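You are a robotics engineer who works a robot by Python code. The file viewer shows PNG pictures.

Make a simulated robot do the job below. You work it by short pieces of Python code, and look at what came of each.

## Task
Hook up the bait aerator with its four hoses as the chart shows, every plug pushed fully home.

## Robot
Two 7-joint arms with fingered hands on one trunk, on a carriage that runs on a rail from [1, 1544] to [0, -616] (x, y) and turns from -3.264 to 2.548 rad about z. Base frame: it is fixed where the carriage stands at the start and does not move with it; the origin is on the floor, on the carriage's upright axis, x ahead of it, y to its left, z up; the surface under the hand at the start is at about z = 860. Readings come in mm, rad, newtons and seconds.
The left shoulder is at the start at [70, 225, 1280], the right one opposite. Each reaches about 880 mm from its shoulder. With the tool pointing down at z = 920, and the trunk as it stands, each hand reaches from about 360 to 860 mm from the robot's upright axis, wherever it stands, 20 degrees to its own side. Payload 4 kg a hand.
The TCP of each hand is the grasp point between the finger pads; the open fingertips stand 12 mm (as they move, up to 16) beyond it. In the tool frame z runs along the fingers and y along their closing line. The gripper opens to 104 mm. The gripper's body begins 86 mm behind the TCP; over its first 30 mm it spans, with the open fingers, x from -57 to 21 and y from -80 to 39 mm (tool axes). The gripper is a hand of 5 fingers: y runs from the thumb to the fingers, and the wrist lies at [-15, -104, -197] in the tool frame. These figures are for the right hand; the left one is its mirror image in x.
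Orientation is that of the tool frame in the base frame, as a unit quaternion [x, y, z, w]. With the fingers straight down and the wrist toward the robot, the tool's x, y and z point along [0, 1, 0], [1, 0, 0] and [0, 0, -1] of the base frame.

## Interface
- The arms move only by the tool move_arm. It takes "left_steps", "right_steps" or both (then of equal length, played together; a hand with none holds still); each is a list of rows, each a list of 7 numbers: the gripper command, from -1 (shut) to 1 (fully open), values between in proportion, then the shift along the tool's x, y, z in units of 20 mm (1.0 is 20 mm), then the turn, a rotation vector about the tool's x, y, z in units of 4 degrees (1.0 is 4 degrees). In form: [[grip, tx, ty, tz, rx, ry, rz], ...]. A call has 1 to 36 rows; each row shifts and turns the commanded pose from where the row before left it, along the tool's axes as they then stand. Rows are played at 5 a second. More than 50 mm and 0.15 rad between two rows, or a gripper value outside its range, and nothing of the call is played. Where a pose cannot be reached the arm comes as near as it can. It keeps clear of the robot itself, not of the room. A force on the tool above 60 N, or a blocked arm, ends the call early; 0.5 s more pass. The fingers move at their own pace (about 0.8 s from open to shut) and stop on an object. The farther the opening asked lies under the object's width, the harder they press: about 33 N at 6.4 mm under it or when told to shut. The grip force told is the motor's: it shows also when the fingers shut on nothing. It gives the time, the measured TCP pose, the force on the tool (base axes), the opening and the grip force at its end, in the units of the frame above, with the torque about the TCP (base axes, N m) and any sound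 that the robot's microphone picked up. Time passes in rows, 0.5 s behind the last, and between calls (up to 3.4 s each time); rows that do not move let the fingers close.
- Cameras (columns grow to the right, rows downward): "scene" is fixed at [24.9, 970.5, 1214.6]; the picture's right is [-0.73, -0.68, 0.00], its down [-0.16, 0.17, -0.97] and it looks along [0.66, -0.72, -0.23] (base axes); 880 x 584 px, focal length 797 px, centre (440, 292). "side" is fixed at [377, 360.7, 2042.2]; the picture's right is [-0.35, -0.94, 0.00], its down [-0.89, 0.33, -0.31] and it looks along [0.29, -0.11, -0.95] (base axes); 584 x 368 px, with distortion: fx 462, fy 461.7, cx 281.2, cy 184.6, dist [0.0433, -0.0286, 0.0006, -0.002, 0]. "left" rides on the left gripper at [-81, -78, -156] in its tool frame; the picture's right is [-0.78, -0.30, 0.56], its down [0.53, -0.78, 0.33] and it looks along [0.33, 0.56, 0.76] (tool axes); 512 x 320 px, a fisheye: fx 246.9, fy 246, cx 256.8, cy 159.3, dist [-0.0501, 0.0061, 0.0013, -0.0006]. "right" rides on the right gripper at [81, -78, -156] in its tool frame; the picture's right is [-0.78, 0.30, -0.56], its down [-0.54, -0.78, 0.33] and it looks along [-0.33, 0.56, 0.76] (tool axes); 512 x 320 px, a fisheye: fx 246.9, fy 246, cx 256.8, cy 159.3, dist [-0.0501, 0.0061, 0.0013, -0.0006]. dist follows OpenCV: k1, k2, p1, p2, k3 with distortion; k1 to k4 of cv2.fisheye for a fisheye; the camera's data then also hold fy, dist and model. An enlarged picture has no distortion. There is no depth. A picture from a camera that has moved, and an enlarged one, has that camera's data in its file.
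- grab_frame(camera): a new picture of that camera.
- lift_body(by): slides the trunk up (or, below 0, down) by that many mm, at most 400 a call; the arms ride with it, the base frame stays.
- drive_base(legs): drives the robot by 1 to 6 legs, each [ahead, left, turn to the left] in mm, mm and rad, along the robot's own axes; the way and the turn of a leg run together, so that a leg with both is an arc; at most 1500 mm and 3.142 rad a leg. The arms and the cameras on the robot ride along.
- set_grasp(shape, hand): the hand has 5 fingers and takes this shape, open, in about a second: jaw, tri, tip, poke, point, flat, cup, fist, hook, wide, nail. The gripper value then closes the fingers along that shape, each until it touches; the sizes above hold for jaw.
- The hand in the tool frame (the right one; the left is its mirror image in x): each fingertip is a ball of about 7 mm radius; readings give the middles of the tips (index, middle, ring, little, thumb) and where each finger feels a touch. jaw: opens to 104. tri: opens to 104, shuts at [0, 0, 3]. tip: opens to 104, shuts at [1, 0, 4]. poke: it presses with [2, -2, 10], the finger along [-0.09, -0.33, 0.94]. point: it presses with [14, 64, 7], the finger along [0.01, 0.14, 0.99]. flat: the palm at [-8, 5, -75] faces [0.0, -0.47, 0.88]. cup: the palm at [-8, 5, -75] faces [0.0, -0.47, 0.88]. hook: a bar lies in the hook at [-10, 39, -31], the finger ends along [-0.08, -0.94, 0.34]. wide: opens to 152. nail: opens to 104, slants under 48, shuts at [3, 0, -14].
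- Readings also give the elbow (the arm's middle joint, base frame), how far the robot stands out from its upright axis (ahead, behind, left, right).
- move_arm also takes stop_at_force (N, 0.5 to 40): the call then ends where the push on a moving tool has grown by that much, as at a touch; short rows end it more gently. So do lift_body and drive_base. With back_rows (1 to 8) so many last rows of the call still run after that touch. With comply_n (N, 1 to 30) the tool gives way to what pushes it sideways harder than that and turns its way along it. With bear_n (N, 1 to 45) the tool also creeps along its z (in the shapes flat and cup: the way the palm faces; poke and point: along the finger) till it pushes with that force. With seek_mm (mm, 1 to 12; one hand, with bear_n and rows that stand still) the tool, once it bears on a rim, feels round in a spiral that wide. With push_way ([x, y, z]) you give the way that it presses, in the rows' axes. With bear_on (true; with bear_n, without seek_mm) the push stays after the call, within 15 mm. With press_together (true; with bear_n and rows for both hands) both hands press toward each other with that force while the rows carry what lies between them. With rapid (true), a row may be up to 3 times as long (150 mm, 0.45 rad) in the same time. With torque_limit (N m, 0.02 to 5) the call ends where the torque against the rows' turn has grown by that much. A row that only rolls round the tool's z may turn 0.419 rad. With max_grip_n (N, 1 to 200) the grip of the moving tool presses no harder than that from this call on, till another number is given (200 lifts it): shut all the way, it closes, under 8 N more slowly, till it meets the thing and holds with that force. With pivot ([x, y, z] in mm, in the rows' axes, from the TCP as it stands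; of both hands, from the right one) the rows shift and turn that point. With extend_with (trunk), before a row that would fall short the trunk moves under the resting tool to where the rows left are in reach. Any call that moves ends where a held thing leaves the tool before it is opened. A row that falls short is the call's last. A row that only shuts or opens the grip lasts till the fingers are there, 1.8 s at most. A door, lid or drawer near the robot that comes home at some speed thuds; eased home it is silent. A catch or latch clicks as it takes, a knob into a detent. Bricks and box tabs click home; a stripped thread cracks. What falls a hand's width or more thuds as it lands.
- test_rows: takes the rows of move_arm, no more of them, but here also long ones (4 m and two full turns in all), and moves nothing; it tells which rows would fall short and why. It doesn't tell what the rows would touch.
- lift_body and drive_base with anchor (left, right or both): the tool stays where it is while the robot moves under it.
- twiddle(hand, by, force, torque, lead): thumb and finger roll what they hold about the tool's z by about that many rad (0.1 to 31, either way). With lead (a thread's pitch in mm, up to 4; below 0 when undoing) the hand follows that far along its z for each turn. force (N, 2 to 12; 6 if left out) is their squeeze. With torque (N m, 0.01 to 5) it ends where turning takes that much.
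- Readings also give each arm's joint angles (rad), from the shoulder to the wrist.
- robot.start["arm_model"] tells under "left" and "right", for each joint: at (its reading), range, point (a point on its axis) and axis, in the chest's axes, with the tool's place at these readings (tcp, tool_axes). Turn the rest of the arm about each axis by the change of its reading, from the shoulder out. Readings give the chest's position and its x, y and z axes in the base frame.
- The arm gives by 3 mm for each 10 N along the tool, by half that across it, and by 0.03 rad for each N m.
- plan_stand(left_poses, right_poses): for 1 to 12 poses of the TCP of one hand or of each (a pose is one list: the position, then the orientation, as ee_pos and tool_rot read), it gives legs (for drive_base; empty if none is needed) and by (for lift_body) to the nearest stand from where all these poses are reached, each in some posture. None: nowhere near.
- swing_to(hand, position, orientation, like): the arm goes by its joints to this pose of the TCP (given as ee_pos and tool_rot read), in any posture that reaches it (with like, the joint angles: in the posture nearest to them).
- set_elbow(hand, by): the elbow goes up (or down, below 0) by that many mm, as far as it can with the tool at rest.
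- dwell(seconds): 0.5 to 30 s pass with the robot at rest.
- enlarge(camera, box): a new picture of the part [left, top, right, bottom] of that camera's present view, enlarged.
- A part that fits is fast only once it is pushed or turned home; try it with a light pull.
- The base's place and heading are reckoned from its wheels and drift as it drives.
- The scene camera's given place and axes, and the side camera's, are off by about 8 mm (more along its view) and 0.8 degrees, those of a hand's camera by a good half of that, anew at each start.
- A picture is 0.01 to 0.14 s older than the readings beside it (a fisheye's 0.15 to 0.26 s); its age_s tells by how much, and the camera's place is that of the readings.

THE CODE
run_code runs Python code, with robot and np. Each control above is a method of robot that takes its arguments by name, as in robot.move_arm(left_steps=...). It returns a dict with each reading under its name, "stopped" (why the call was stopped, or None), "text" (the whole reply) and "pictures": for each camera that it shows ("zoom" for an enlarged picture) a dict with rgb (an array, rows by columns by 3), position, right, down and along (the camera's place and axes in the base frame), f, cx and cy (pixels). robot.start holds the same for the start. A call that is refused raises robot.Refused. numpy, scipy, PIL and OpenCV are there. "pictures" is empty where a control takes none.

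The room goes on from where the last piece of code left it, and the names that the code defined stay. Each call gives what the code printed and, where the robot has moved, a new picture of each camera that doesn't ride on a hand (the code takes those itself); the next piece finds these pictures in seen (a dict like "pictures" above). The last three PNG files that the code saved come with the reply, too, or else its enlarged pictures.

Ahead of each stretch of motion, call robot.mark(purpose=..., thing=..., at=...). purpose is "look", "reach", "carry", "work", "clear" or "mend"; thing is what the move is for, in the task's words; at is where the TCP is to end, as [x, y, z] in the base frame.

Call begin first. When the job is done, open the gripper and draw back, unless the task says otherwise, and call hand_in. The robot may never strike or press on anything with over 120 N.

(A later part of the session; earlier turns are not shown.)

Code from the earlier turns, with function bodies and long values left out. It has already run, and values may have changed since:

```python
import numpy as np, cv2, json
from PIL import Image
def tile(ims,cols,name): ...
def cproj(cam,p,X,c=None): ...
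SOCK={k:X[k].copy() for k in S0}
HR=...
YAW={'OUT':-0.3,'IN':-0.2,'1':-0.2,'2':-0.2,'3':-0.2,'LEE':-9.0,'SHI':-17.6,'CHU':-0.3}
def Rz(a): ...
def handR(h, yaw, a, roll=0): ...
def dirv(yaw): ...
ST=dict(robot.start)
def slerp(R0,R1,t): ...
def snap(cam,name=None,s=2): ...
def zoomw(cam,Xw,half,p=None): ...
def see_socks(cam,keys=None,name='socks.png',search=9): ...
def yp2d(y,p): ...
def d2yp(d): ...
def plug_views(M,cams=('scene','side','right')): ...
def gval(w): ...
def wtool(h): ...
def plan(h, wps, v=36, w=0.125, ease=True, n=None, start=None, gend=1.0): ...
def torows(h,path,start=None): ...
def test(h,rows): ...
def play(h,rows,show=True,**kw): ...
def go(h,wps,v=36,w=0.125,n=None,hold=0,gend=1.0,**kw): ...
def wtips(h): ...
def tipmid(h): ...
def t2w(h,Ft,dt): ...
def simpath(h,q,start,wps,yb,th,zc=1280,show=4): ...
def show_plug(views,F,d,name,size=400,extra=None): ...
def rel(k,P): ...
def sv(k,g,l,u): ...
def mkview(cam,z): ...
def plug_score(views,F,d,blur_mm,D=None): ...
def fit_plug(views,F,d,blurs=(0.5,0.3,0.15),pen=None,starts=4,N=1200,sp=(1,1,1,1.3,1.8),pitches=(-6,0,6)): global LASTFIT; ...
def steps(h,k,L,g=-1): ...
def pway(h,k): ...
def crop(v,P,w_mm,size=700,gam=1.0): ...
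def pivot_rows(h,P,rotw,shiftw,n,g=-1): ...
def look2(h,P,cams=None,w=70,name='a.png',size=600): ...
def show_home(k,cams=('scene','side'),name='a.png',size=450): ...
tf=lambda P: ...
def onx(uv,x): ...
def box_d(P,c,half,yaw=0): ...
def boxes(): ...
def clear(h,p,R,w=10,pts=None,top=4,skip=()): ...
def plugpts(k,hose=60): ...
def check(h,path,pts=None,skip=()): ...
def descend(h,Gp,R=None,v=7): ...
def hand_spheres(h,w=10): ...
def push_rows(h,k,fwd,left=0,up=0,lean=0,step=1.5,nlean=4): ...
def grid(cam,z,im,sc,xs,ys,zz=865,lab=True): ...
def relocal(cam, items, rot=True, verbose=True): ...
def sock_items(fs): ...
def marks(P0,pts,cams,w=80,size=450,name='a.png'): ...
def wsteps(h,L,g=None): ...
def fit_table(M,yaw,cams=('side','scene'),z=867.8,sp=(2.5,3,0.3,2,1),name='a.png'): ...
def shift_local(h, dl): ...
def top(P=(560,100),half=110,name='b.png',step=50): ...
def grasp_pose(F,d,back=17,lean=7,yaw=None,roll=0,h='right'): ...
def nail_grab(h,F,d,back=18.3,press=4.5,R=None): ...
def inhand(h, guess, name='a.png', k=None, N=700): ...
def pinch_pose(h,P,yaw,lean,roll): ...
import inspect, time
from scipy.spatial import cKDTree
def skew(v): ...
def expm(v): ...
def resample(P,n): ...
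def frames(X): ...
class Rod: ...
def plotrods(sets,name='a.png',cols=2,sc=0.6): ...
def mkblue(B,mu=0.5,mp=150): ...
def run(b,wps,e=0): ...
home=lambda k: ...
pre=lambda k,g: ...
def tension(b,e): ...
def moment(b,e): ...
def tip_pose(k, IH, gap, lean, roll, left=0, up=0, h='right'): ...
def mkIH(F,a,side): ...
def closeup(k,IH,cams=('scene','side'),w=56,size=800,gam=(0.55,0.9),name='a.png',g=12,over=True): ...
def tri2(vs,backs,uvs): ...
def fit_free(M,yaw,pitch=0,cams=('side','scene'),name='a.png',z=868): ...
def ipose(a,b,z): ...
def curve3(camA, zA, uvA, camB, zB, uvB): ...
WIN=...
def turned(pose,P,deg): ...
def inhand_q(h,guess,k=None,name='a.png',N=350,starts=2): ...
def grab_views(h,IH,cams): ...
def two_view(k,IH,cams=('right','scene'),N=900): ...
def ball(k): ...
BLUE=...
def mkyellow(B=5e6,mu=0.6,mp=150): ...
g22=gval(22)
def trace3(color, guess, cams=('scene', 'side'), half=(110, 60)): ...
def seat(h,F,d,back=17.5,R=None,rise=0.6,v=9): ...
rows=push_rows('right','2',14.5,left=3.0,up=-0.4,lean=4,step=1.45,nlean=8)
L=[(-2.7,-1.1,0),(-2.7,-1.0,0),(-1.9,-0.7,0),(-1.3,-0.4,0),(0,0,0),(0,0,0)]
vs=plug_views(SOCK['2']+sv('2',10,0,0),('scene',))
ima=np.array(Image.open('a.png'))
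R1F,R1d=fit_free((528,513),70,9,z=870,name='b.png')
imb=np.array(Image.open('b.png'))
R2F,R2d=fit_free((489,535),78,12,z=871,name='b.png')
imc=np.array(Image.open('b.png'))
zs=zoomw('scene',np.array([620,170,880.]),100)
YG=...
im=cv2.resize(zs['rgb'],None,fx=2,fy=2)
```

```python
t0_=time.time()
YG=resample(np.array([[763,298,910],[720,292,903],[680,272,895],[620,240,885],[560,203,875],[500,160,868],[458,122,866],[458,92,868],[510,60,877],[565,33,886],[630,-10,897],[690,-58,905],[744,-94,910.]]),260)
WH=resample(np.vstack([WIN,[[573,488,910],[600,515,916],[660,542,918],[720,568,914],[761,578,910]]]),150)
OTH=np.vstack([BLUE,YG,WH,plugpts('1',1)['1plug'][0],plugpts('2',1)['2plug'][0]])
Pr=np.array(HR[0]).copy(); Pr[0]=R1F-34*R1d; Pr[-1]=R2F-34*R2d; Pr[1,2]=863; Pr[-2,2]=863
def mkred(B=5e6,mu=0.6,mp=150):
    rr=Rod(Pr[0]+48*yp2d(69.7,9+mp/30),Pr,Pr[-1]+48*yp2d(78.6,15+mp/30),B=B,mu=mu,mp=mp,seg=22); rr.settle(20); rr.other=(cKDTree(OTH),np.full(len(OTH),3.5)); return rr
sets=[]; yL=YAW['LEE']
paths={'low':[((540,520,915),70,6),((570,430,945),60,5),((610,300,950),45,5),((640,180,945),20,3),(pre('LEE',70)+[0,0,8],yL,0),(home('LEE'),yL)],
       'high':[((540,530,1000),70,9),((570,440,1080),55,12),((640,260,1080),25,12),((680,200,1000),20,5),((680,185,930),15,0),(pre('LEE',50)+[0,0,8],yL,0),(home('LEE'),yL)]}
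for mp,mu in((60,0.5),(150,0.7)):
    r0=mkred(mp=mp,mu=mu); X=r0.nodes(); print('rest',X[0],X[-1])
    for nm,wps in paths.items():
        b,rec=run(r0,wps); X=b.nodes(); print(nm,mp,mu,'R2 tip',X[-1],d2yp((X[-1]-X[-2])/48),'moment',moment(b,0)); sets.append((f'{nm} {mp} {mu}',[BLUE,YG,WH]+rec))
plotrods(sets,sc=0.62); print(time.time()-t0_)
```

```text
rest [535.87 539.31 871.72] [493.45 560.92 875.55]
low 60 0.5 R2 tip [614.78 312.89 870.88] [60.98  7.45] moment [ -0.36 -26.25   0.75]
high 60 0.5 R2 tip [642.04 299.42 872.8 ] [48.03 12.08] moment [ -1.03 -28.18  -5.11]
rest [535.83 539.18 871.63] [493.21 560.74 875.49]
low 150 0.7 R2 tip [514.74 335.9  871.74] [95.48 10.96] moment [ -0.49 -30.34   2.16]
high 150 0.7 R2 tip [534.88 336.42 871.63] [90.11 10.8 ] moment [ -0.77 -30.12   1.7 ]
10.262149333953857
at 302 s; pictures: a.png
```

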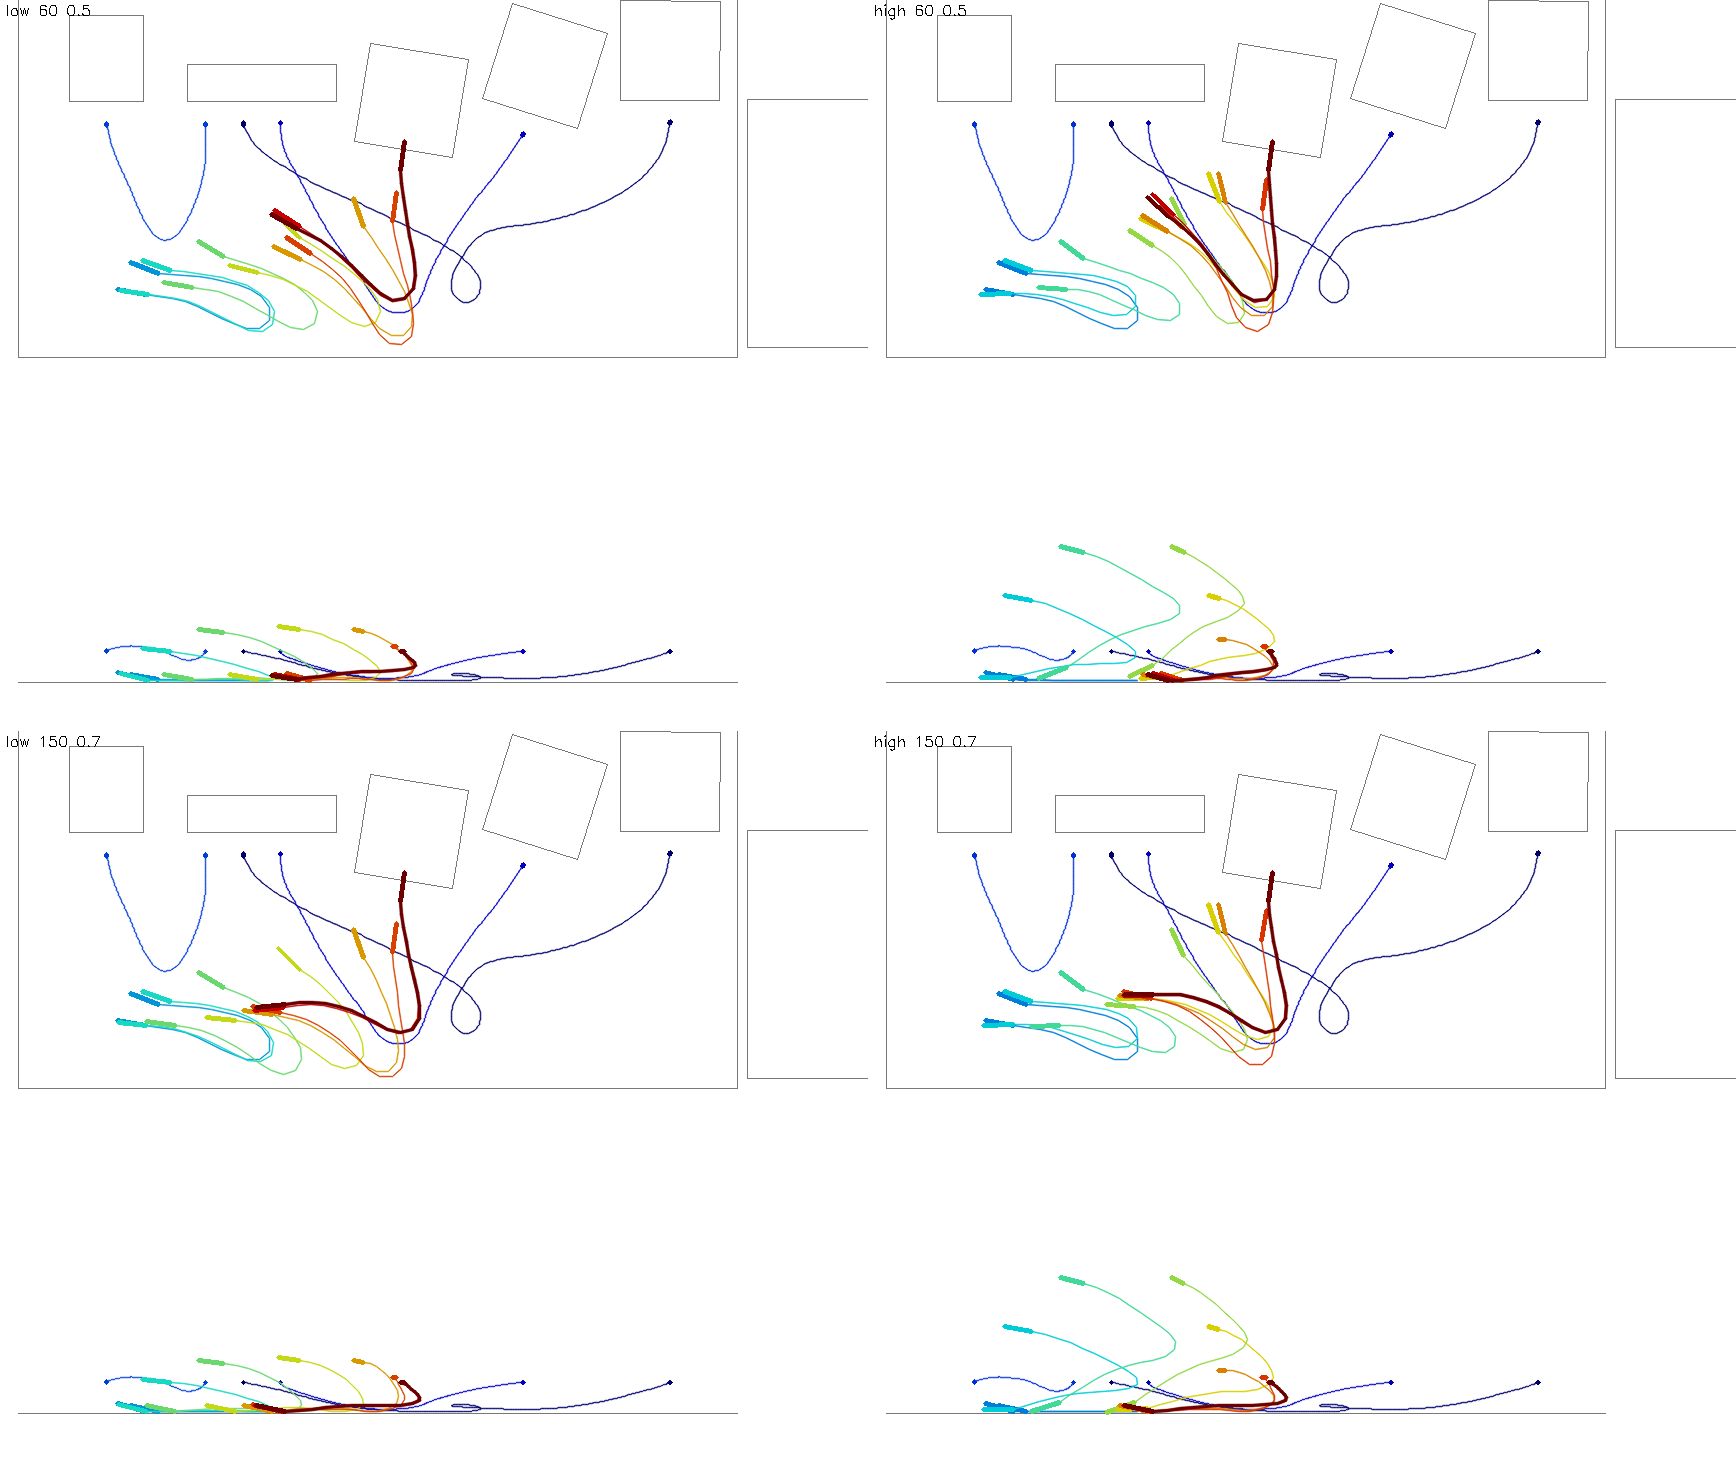

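```python
p,R=wtool('right'); IDXO=np.array([0.3,56,3.]); FB,dB=R2F.copy(),yp2d(78.6,0); farB=np.array([dB[1],-dB[0],0]); SB=FB-10*dB+20*farB; SB[2]=868; Rsw=handR('right',76,3,8)
IHr=mkIH((19.8,-2.2,-12.5),4,-2); gp=grasp_pose(R1F,yp2d(69.7,0),lean=14)
for ybn in(551,650,750,830):
    hov=(SB+[0,551-ybn,75]-Rsw@IDXO,Rsw,1); wps=[(p+sv('2',11,0,30),R),(p+sv('2',75,-5,58),slerp(R,Rsw,0.22)),hov]
    print('yb',ybn); qh=simpath('right',ST['right_joint angles'],(p,R),wps,551,26,1277,show=99)
    s=(SB+[0,0,75]-Rsw@IDXO,Rsw); e=(SB+[-32,6,0]-Rsw@IDXO,Rsw); q2=simpath('right',qh,s,[(SB-Rsw@IDXO,Rsw),e],ybn,26,1277,show=99)
    q3=simpath('right',q2,e,[(gp[2]+[0,0,35],gp[1]),(gp[2],gp[1])],ybn,26,1277,show=99)
print('LEE')
for yb in(400,480,551):
    simpath('right',[0.7,1.45,-1.1,1.85,0.8,-1.35,2.3],pinch_pose('right',(630,yb-310,945),20,12,6),[tip_pose('LEE',IHr,70,10,8),tip_pose('LEE',IHr,-14,10,10)],yb,26,1277,show=99)
print(clear('right',*tip_pose('LEE',IHr,-14,10,10),pts={'o':(OTH,3)}))
for roll in(0,6,12,18): print('outlet 3',roll,clear('right',*tip_pose('3',IHr,-14,9,roll),pts={'o':(OTH,3),**plugpts('2',1)}),clear('right',*tip_pose('3',IHr,20,6,roll),pts={'o':(OTH,3)},top=2))
```

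```text
yb 551
0 [ 0.97  0.94 -0.97  1.05  0.85 -1.58  2.25] err 0.0 step 0.09 elb [ 254. -489. -112.]
14 [ 0.8   0.89 -1.18  2.35  0.58 -1.88  1.93] err 0.0 step 0.06 elb [ 239. -478. -152.]
0 [ 0.77  0.89 -1.21  2.32  0.53 -1.83  1.94] err 0.0 step 0.06 elb [ 233. -478. -159.]
4 [ 0.63  0.83 -1.28  2.29  0.35 -1.8   1.99] err 0.0 step 0.03 elb [ 219. -463. -193.]
0 [ 0.63  0.89 -1.25  2.27  0.35 -1.74  1.97] err 0.0 step 0.06 elb [ 211. -477. -181.]
5 [ 0.49  1.   -1.15  2.12  0.15 -1.44  2.06] err 0.0 step 0.03 elb [ 172. -500. -172.]
yb 650
0 [ 0.97  0.94 -0.97  1.05  0.85 -1.58  2.25] err 0.0 step 0.1 elb [ 253. -489. -112.]
13 [ 0.64  1.29 -1.08  2.49  0.6  -1.6   1.88] err 0.0 step 0.04 elb [ 143. -547.  -83.]
0 [ 0.59  1.27 -1.11  2.45  0.53 -1.57  1.89] err 0.0 step 0.07 elb [ 142. -545.  -92.]
4 [ 0.44  1.18 -1.18  2.42  0.31 -1.56  1.97] err 0.0 step 0.03 elb [ 139. -533. -128.]
0 [ 0.43  1.24 -1.14  2.39  0.33 -1.48  1.96] err 0.0 step 0.08 elb [ 132. -540. -113.]
5 [ 0.31  1.3  -1.07  2.18  0.14 -1.18  2.13] err 0.0 step 0.04 elb [ 112. -548.  -99.]
yb 750
0 [ 0.97  0.94 -0.97  1.05  0.85 -1.58  2.25] err 0.0 step 0.1 elb [ 253. -489. -112.]
13 [ 0.51  1.74 -1.13  2.51  0.58 -1.14  1.88] err 0.0 step 0.03 elb [  58. -563.   39.]
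0 [ 0.48  1.69 -1.17  2.47  0.5  -1.13  1.91] err 0.0 step 0.08 elb [  66. -565.   24.]
4 [ 0.35  1.57 -1.25  2.44  0.25 -1.17  2.06] err 0.0 step 0.04 elb [  82. -565.  -15.]
0 [ 0.36  1.61 -1.23  2.39  0.27 -1.09  2.06] err 0.0 step 0.08 elb [  78. -565.   -3.]
5 [ 0.34  1.58 -1.26  2.14  0.04 -0.87  2.33] err 0.0 step 0.04 elb [  81. -565.  -11.]
yb 830
0 [ 0.97  0.94 -0.97  1.05  0.85 -1.58  2.25] err 0.0 step 0.1 elb [ 253. -489. -112.]
13 [ 0.52  2.   -1.3   2.43  0.52 -0.77  1.85] err 0.0 step 0.05 elb [  13. -542.  109.]
0 [ 0.53  1.93 -1.36  2.39  0.43 -0.79  1.9 ] err 0.0 step 0.08 elb [  22. -550.   91.]
4 [ 0.49  1.81 -1.52  2.37  0.14 -0.86  2.12] err 0.0 step 0.05 elb [  43. -560.   53.]
0 [ 0.5   1.82 -1.5   2.32  0.16 -0.79  2.12] err 0.0 step 0.07 elb [  40. -559.   58.]
5 [ 0.61  1.73 -1.62  2.04 -0.11 -0.62  2.46] err 0.0 step 0.05 elb [  50. -564.   27.]
LEE
0 [ 0.68  1.47 -1.1   1.88  0.8  -1.4   2.38] err 0.0 step 0.08 elb [ 110. -561.  -34.]
7 [ 0.79  1.13 -1.    1.37  0.86 -1.62  2.48] err 0.0 step 0.08 elb [ 191. -525. -105.]
0 [ 0.67  1.5  -1.1   1.87  0.81 -1.36  2.36] err 0.0 step 0.06 elb [ 102. -563.  -26.]
7 [ 0.74  1.25 -1.    1.3   0.93 -1.47  2.37] err 0.0 step 0.09 elb [ 161. -542.  -84.]
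0 [ 0.66  1.53 -1.11  1.86  0.82 -1.32  2.35] err 0.0 step 0.08 elb [  96. -564.  -20.]
7 [ 0.71  1.32 -1.02  1.18  0.99 -1.34  2.23] err 0.0 step 0.09 elb [ 143. -550.  -69.]
[(6.5, 'LEE', 5), (11.5, 'LEEhandle', 26), (11.6, 'LEElid', 21), (37.5, 'table', 1)]
outlet 3 0 [(5.0, 'manifold', 5), (6.9, '2plug', 5), (11.4, 'LEE', 2), (11.4, 'o', 5)] [(6.4, 'LEE', 2), (10.4, 'o', 5)]
outlet 3 6 [(5.3, 'manifold', 5), (7.5, '2plug', 5), (8.8, 'LEE', 2), (12.0, 'o', 5)] [(3.7, 'LEE', 2), (11.7, 'o', 5)]
outlet 3 12 [(5.7, 'manifold', 5), (6.7, 'LEE', 2), (9.0, '2plug', 5), (13.5, 'o', 5)] [(1.6, 'LEE', 2), (13.7, 'o', 5)]
outlet 3 18 [(3.6, 'LEE', 19), (6.1, 'manifold', 5), (11.2, '2plug', 5), (15.4, 'LEElid', 21)] [(-0.2, 'LEE', 3), (10.2, 'LEElid', 21)]
at 302 s; pictures: none, as the robot has not moved
```

```python
for mp,mu in((60,0.5),(150,0.7)):
    b=mkred(mp=mp,mu=mu); X=b.nodes(); b,_=run(b,[(X[-1]-38*farB-3*dB,90,10)],1); b.free(1); b.settle(40); X2=b.nodes(); print('sweep 38:',X2[0]-X[0],X2[-1]-X[-1])
g0=rel('2',tipmid('right'))[0]
r=play('right',steps('right','2',[(-1.3,0.3,0),(0,0,0),(0,0,0)]),show=False); g1=rel('2',tipmid('right'))[0]; print('pinch moved',g1-g0,'pull',r['right_mean force'])
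SB=FB-10*dB+20*farB; SB[2]=870; hov=(SB+[0,0,52]-Rsw@IDXO,Rsw,1); p,R=wtool('right')
wps=[(p+sv('2',11,0,30),R,g22),(p+sv('2',85,25,70),slerp(R,Rsw,0.2),g22),(hov[0]+[45,-35,40],slerp(R,Rsw,0.8),0.8),hov]
path=[(p+sv('2',-1.3,0,0),R,g22)]*3+plan('right',wps,v=36,w=0.125); path=[(a,b,max(g,g22)) for a,b,g in path]; rows=torows('right',path)+[[1,0,0,0,0,0,0]]*2
obs={'o':(OTH,3)}; check('right',path[3:],obs); t=test('right',rows); print(t[:200])
if g1-g0<1.5 and t.startswith('every'):
    robot.mark(purpose='clear',thing='let go of the yellow plug in outlet 2',at=[float(v) for v in wps[1][0]])
    r=play('right',rows[:8],show=False); print(r['stopped'])
    robot.mark(purpose='reach',thing='red plugs',at=[float(v) for v in SB-Rsw@IDXO])
    r=play('right',rows[8:])
    show_home('2',name='b.png')
    F2,d2=fit_table(R2F-10*R2d,78.6,cams=('right','scene'),z=(R2F-10*R2d)[2]); print('dl',F2-R2F); snap('right','c')
```

```text
sweep 38: [-0.48  0.28 -0.01] [-24.76   2.4   -0.01]
sweep 38: [ 0.2   0.03 -0.01] [-29.15   2.7   -0.01]
pinch moved 0.5027512775296437 pull [4.64, 1.09, -0.34]
min clearance (7.2, 'manifold', 5) row 0 of 15
every row is in reach
right fingertips at the last pose, as now bent (base frame): [[469.0, 542.0, 945.0], [460.0, 530.0, 991.0], [455.0, 514.0, 996.0], [451.0, 502.0, 1002.0], [447.0, 547.0, 949.0]]
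None
t 307.8 stopped None base [0.7, 552.9, 0.459] chest z 1279.7
  right [457.1, 543.3, 933.3] [0.787, 0.612, -0.022, -0.072] F [0.3, 0.8, 0.4] T [0.03, 0.0, 0.03] w 100.0 gf 0.0 q [0.84, 0.941, -1.304, 2.332, 0.555, -1.778, 1.986]
  extra {'left_mean force': [-0.05, -0.1, -0.15], 'right_mean force': [0.06, 0.37, 0.05], "right joints allow a turn about the tool's z of": [0.873, -4.887]}
  world [453.05 548.08 933.29] tips [[-0.9, 53.9, 4.1], [0.1, -58.9, 1.2]]
[490.37 553.45 875.01] [78.78 17.38] 0.773
dl [-0.68  6.01  0.42]
at 308 s; pictures: scene, side, b.png, a.png, c.png
```

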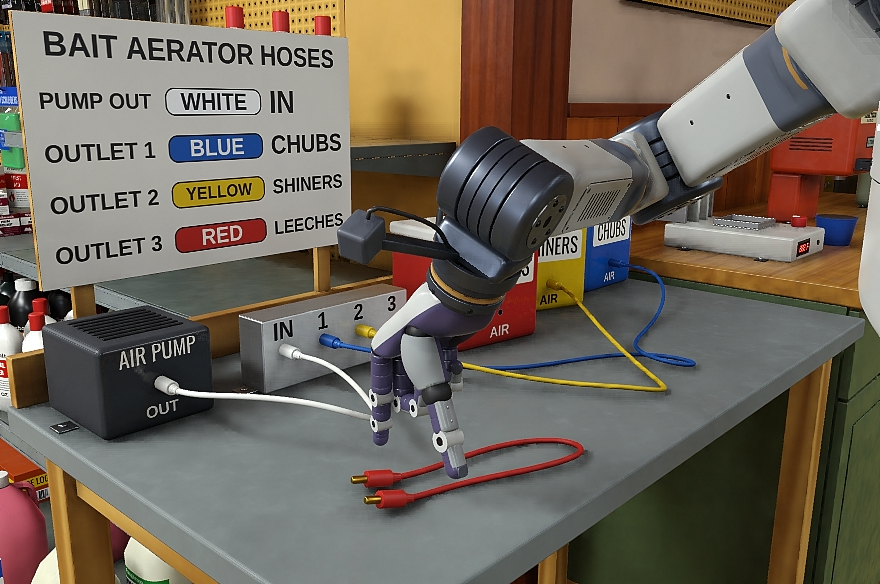

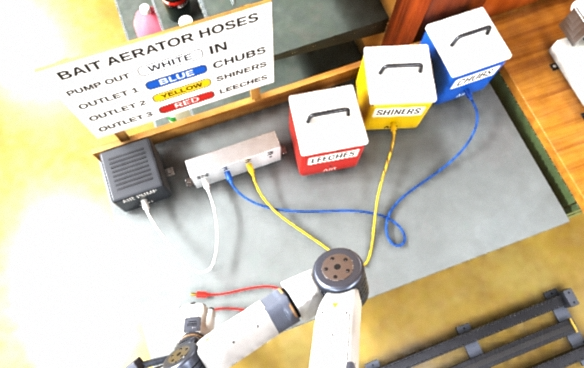

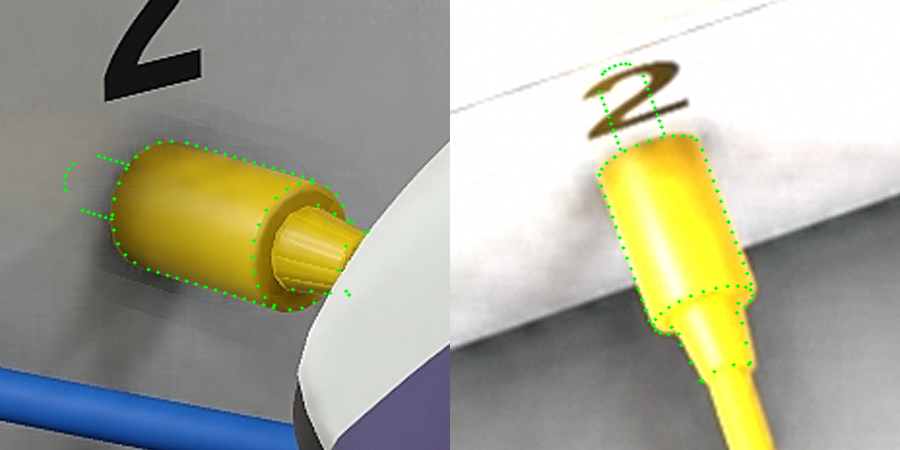

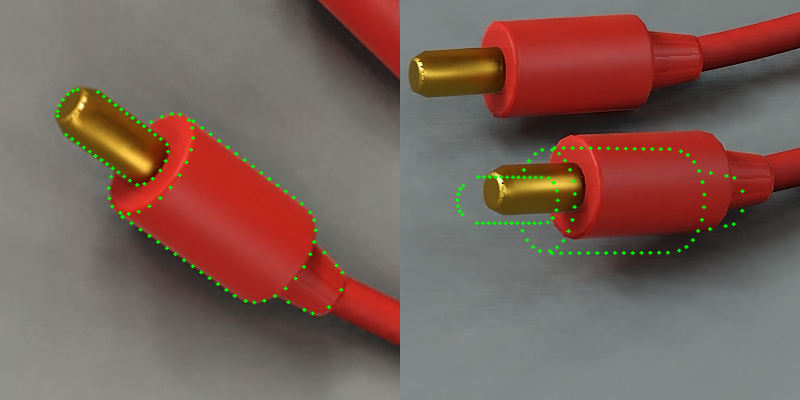

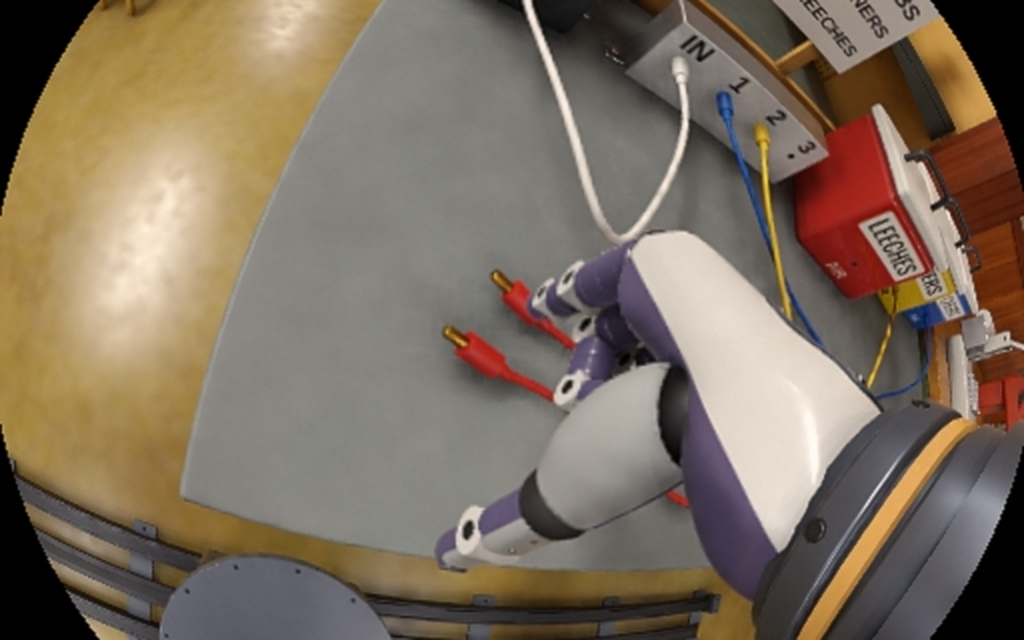

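```python
shift_local('right',F2-R2F)
it=np.array([0.,55,3.5]); p,R=wtool('right')
r=go('right',[ipose(-11,20,886)],v=22,hold=0,show=False); print(wtips('right')[0],FB-11*dB+20*farB,ST['right_fingertips'][0])
robot.mark(purpose='work',thing='part the two red plugs',at=[float(v) for v in ipose(-12,-22,870.5)[0]])
r=go('right',[ipose(-11,19,872),ipose(-11,11,870.5),ipose(-11.5,-5,870.5),ipose(-12,-22,870.5)],v=7,stop_at_force=5)
print(wtips('right')[0]); snap('right','c'); look2('right',wtips('right')[0],cams=('scene','right'),w=150)
```

```text
[507.55 530.13 883.93] [508.48 532.71 874.59] [-0.9, 53.9, 4.1]
t 311.4 stopped None base [0.7, 552.9, 0.459] chest z 1279.5
  right [416.8, 554.3, 881.0] [0.787, 0.612, -0.021, -0.072] F [1.0, -0.4, -0.1] T [-0.01, 0.01, 0.0] w 99.9 gf 0.1 q [0.73, 0.848, -1.403, 2.3, 0.382, -1.782, 2.08]
  extra {"right joints allow a turn about the tool's z of": [0.873, -1.571]}
  world [413.43 553.08 880.99] tips [[-0.9, 53.9, 4.1], [0.1, -58.9, 1.2]]
[464.49 539.61 869.39]
at 311 s; pictures: scene, side, c.png, a.png
```

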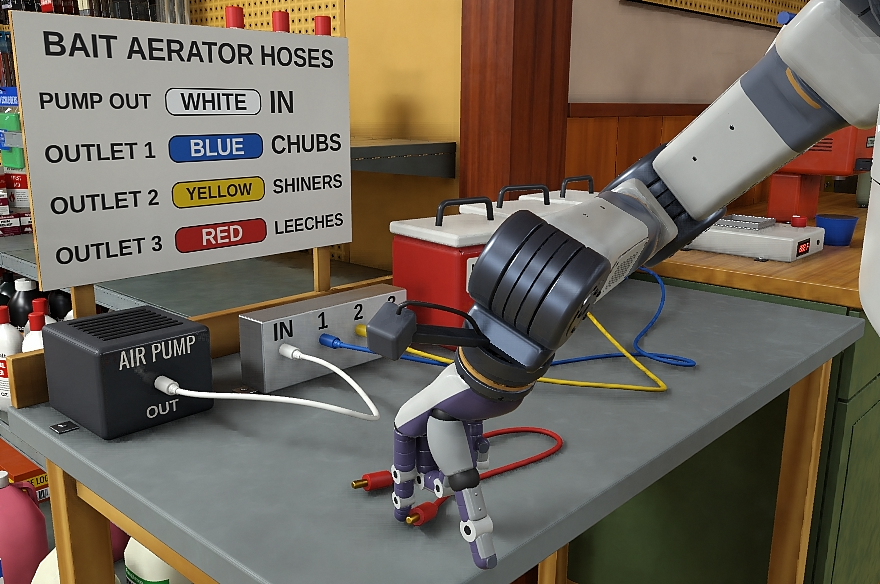

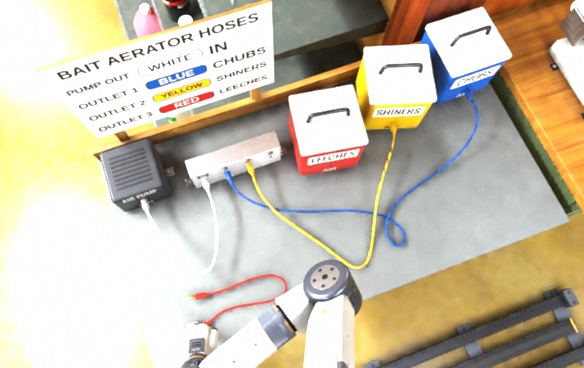

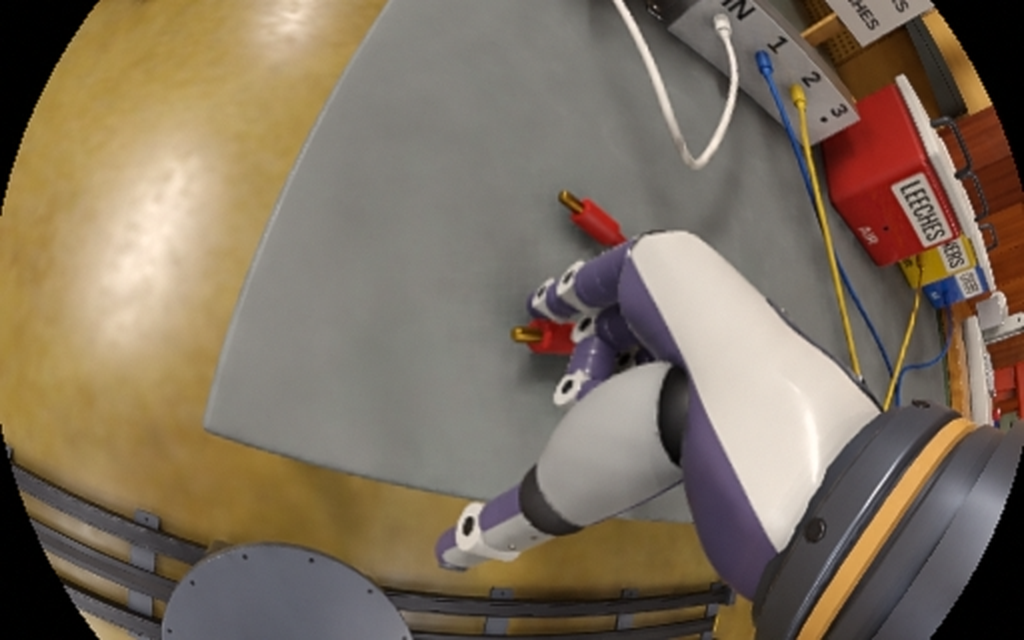

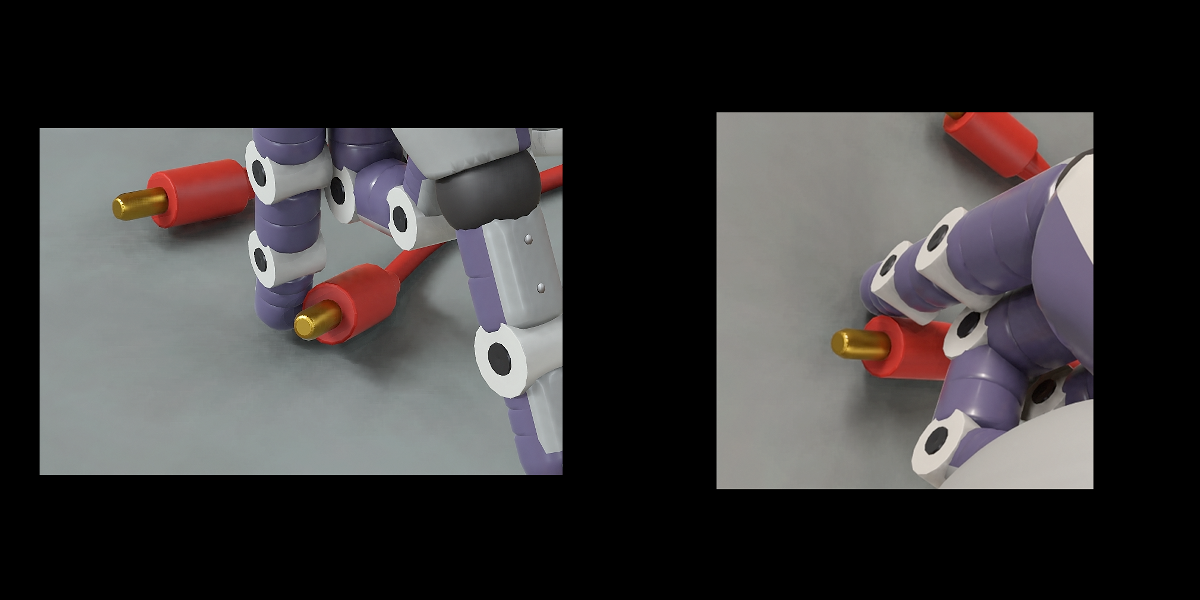

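```python
FB,dB=fit_free((523,516),83,9,z=870,name='b.png')
Gp,Rg,tcp=grasp_pose(FB,yp2d(d2yp(dB)[0]-2,0),lean=14); p,R=wtool('right'); g24=gval(24)
robot.mark(purpose='reach',thing='far red plug',at=[float(v) for v in tcp])
wps=[(p+[9,-1,24],R,1),(tcp+[-30,8,48],slerp(R,Rg,0.7),g24),(tcp+[0,0,32],Rg,g24)]; check('right',plan('right',wps,v=20)[5:],{'white':(WH,3)},skip=('table',))
print('at grasp',clear('right',tcp,Rg,w=24,pts={'white':(WH,3)},skip=('table',),top=1))
r=go('right',wps,v=20,hold=3)
F2,d2=fit_table(FB-10*dB,d2yp(dB)[0],cams=('right','scene'),z=(FB-10*dB)[2]); print('dl',F2-FB); snap('right','c'); print(wtips('right')[[0,4]])
```

```text
[526.81 530.03 871.27] [80.95  6.86] 0.719
min clearance (2.7, 'white', 2) row 3 of 4
at grasp [(5.7, 'white', 2)]
t 314.1 stopped None base [0.7, 552.9, 0.459] chest z 1281.8
  right [526.4, 517.2, 887.2] [0.766, 0.631, 0.091, -0.077] F [0.7, 0.6, 0.5] T [0.03, -0.03, 0.01] w 23.7 gf 0.0 q [0.716, 1.112, -1.34, 2.19, 0.25, -1.323, 2.005]
  extra {'left_mean force': [0.12, 0.39, -0.01], 'right_mean force': [0.16, 0.06, -0.07], "right joints allow a turn about the tool's z of": [1.396, -1.222]}
  world [523.02 515.95 887.19] tips [[2.2, 18.5, -14.2], [2.8, -19.9, -15.8]]
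[528.28 527.52 871.93] [81.13 10.51] 0.666
dl [ 1.47 -2.5   0.66]
[[540.99 511.2  901.45]
 [503.34 518.75 903.27]]
at 314 s; pictures: scene, side, b.png, a.png, c.png
```

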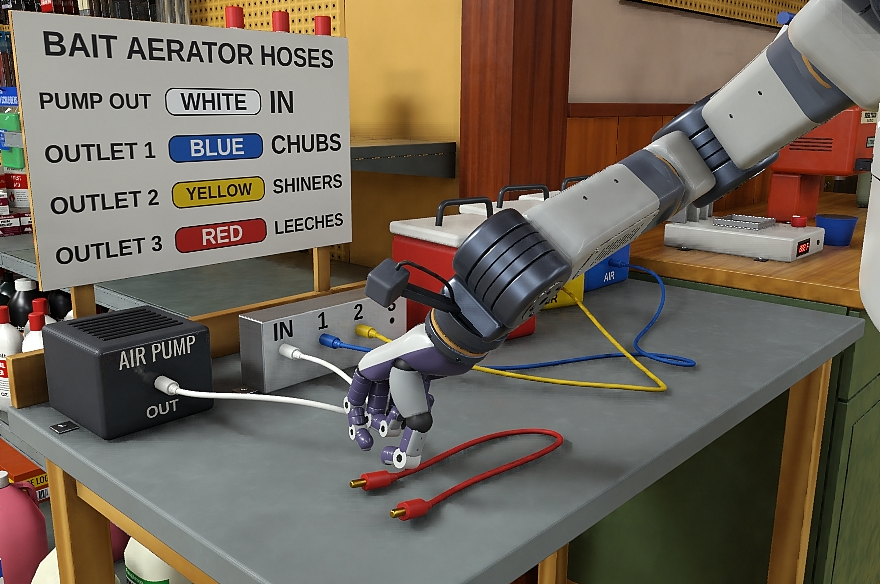

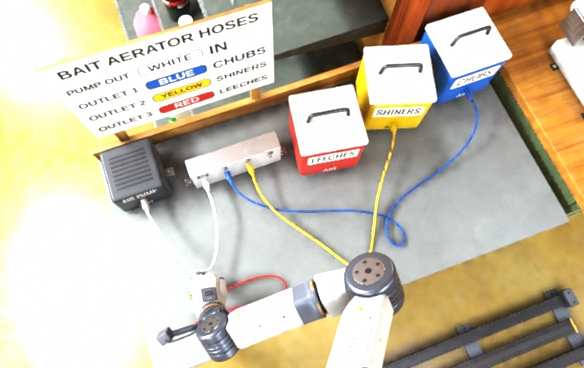

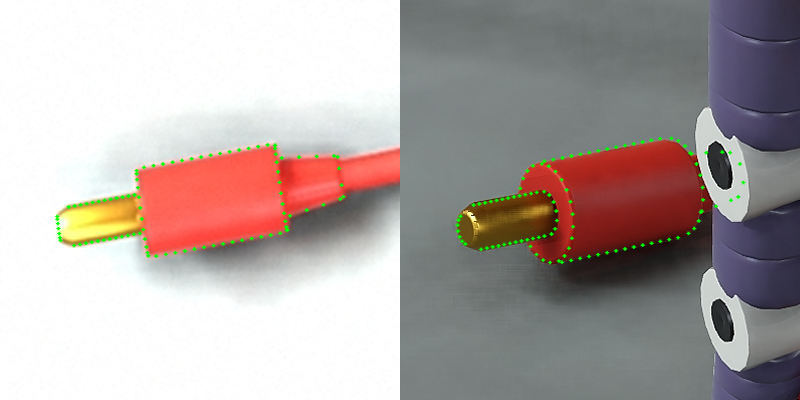

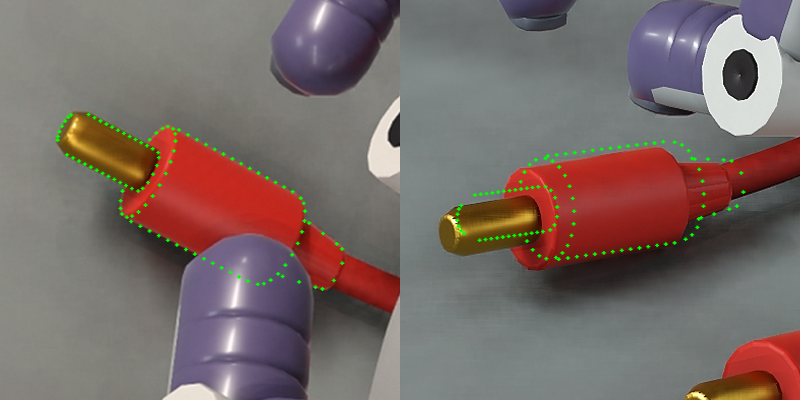

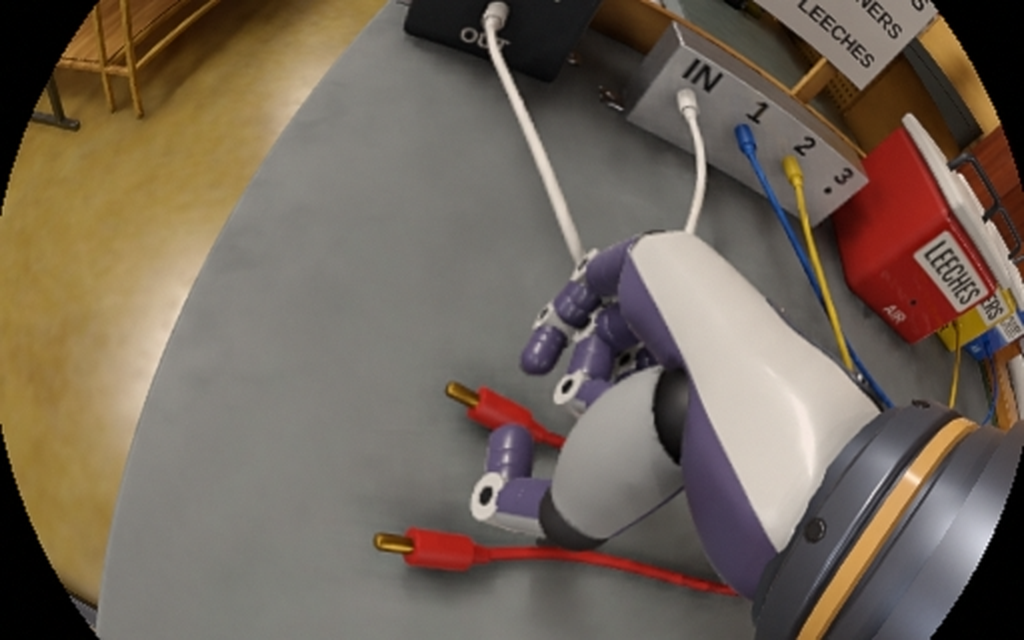

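```python
shift_local('right',F2-FB)
yw=d2yp(dB)[0]; r=seat('right',FB,yp2d(yw,0),back=18.2,R=handR('right',yw,14,0),rise=1.0)
IH=two_view('LEE',mkIH((20.5,-1.8,-12),6,0)); 
vs=look2('right',tipmid('right'),cams=('scene',),w=70,size=800,name='b.png')
```

```text
down [525.97 508.73 868.14] err [-1.9   2.78  1.95] None
touch [[544.46 510.   867.92]
 [506.01 514.72 869.75]] F [0.2, -0.01, 4.07] tcp z 853.6925517634485 err [-0.7  -0.32]
t 319.0 stopped None base [0.7, 552.9, 0.459] chest z 1281.8
  right [530.1, 510.2, 855.4] [0.755, 0.644, 0.096, -0.078] F [-0.2, -0.2, -0.1] T [0.0, 0.01, -0.03] w 9.0 gf 9.5 q [0.653, 1.11, -1.358, 2.115, 0.166, -1.21, 2.018]
  extra {'left_mean force': [-0.11, 0.23, 0.04], 'right_mean force': [0.07, 0.02, 0.09], 'right_touch': [[3.3, 6.1, -13.4], None, None, None, [2.7, -8.3, -14.7]], "right joints allow a turn about the tool's z of": [1.571, -6.109]}
  world [525.25 511.45 855.39] tips [[3.6, 10.9, -13.8], [2.6, -14.4, -14.7]]
rose 1.6999999999999318 err [-0.2   1.18] tips [[535.95 509.84 869.72]
 [510.78 512.68 870.2 ]]
tool (array([ 23.24,  -1.91, -11.87]), array([ 1.  , -0.07,  0.05])) yaw/pitch [84.9  11.28] 0.62 BALL [258.67 407.51 -35.35] tail [255.67 363.48 -44.15] pinch [257.81 376.65 -40.13]
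at 319 s; pictures: scene, side, a.png, b.png
```

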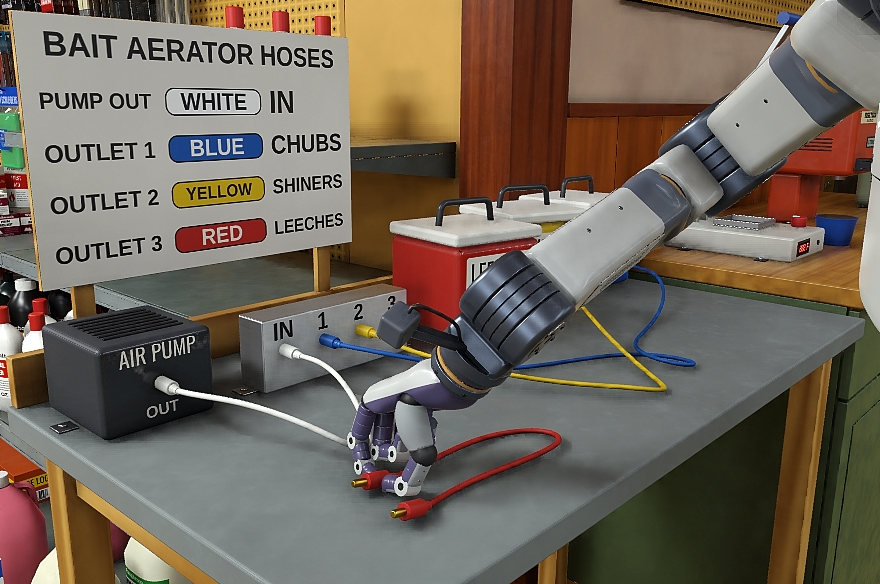

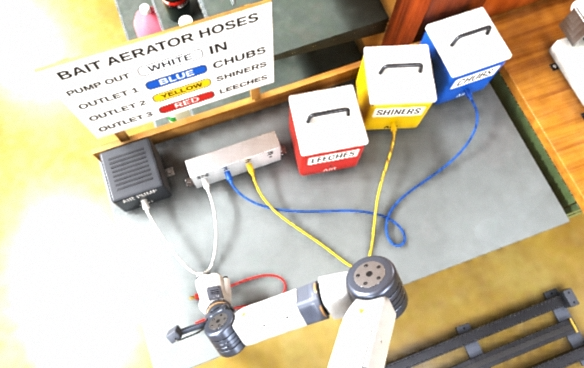

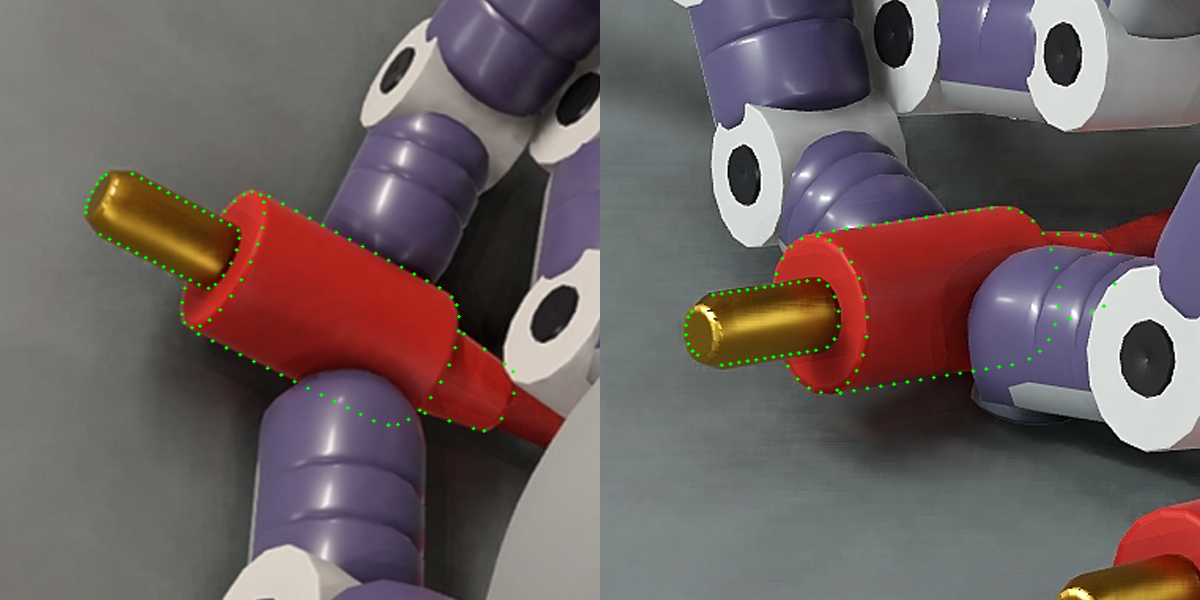

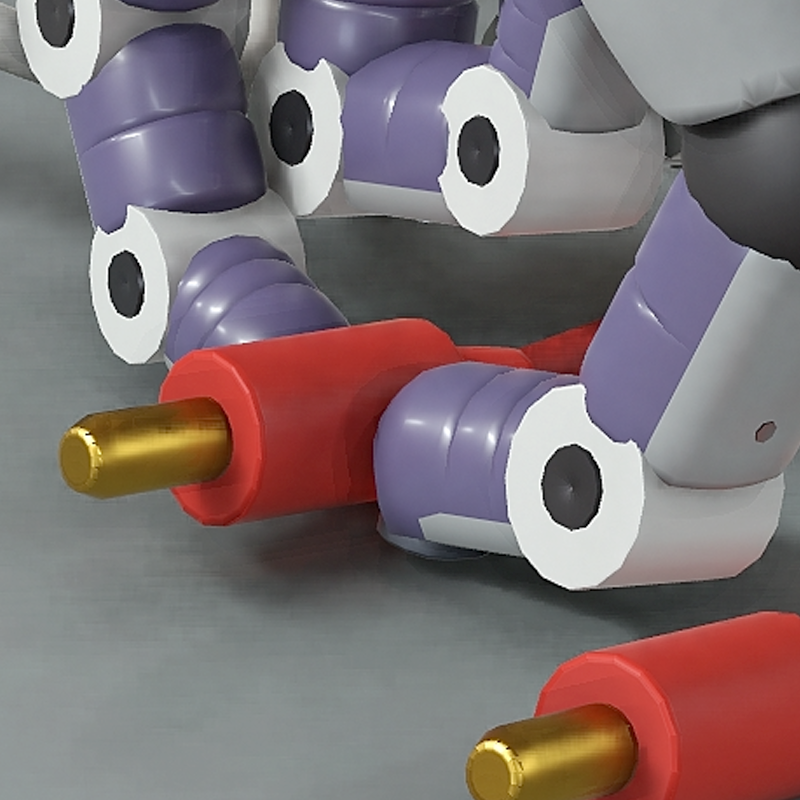

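```python
IH=(IH[0],IH[1]/np.linalg.norm(IH[1])); p,R=wtool('right')
robot.mark(purpose='carry',thing='red hose plug to LEECHES',at=[float(v) for v in tip_pose('LEE',IH,7,7,10)[0]])
a=tip_pose('LEE',IH,72,12,8,up=8)
wps=[(p+[-5,0,28],R),pinch_pose('right',(522,480,940),78,16,0),pinch_pose('right',(556,380,958),58,17,3),pinch_pose('right',(592,260,958),32,16,6),pinch_pose('right',(610,165,945),6,14,8),a]
path=plan('right',wps,v=30,w=0.115); print([clear('right',a_,b_,10,{'o':(OTH,3)},1)[0] for a_,b_,g in path])
r=go('right',wps,v=30,w=0.115,hold=2,max_grip_n=15)
fs=see_socks('right',['LEE'],search=12); vs=grab_views('right',IH,('right','scene')); snap('right','c')
F,d=t2w('right',*IH); show_plug(vs,F,d,'a.png',500)
```

```text
[(-0.6, 'o', 2), (14.9, 'o', 1), (27.6, 'o', 1), (42.1, 'o', 1), (59.9, 'o', 1), (77.3, 'o', 0), (90.4, 'table', 0), (90.3, 'table', 0), (83.8, 'o', 1), (68.7, 'o', 1), (63.2, 'o', 1), (63.1, 'o', 0), (64.9, 'o', 4), (61.9, 'o', 5), (62.0, 'o', 5), (62.3, 'o', 0), (52.9, 'o', 0), (44.7, 'o', 0), (40.7, 'o', 0)]
t 323.3 stopped None base [0.7, 552.9, 0.459] chest z 1281.8
  right [621.5, 117.7, 897.0] [0.986, -0.107, 0.112, -0.055] F [-0.1, 0.0, -0.3] T [-0.05, -0.02, 0.02] w 7.9 gf 15.1 q [0.621, 1.543, -1.161, 1.59, 1.009, -1.299, 2.578]
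  extra {'left_mean force': [0.26, -0.38, 0.08], 'right_mean force': [0.04, -0.15, -0.23], 'right_touch': [[2.5, 5.9, -13.6], None, None, None, [1.9, -8.3, -15.6]], "right joints allow a turn about the tool's z of": [1.047, -1.571]}
  world [616.56 118.93 896.99] tips [[2.9, 10.3, -12.8], [2.2, -12.7, -15.9]]
right LEE True d [23.56 -8.99] score 0.88 ratio 1.18
at 323 s; pictures: scene, side, socks.png, c.png, a.png
```

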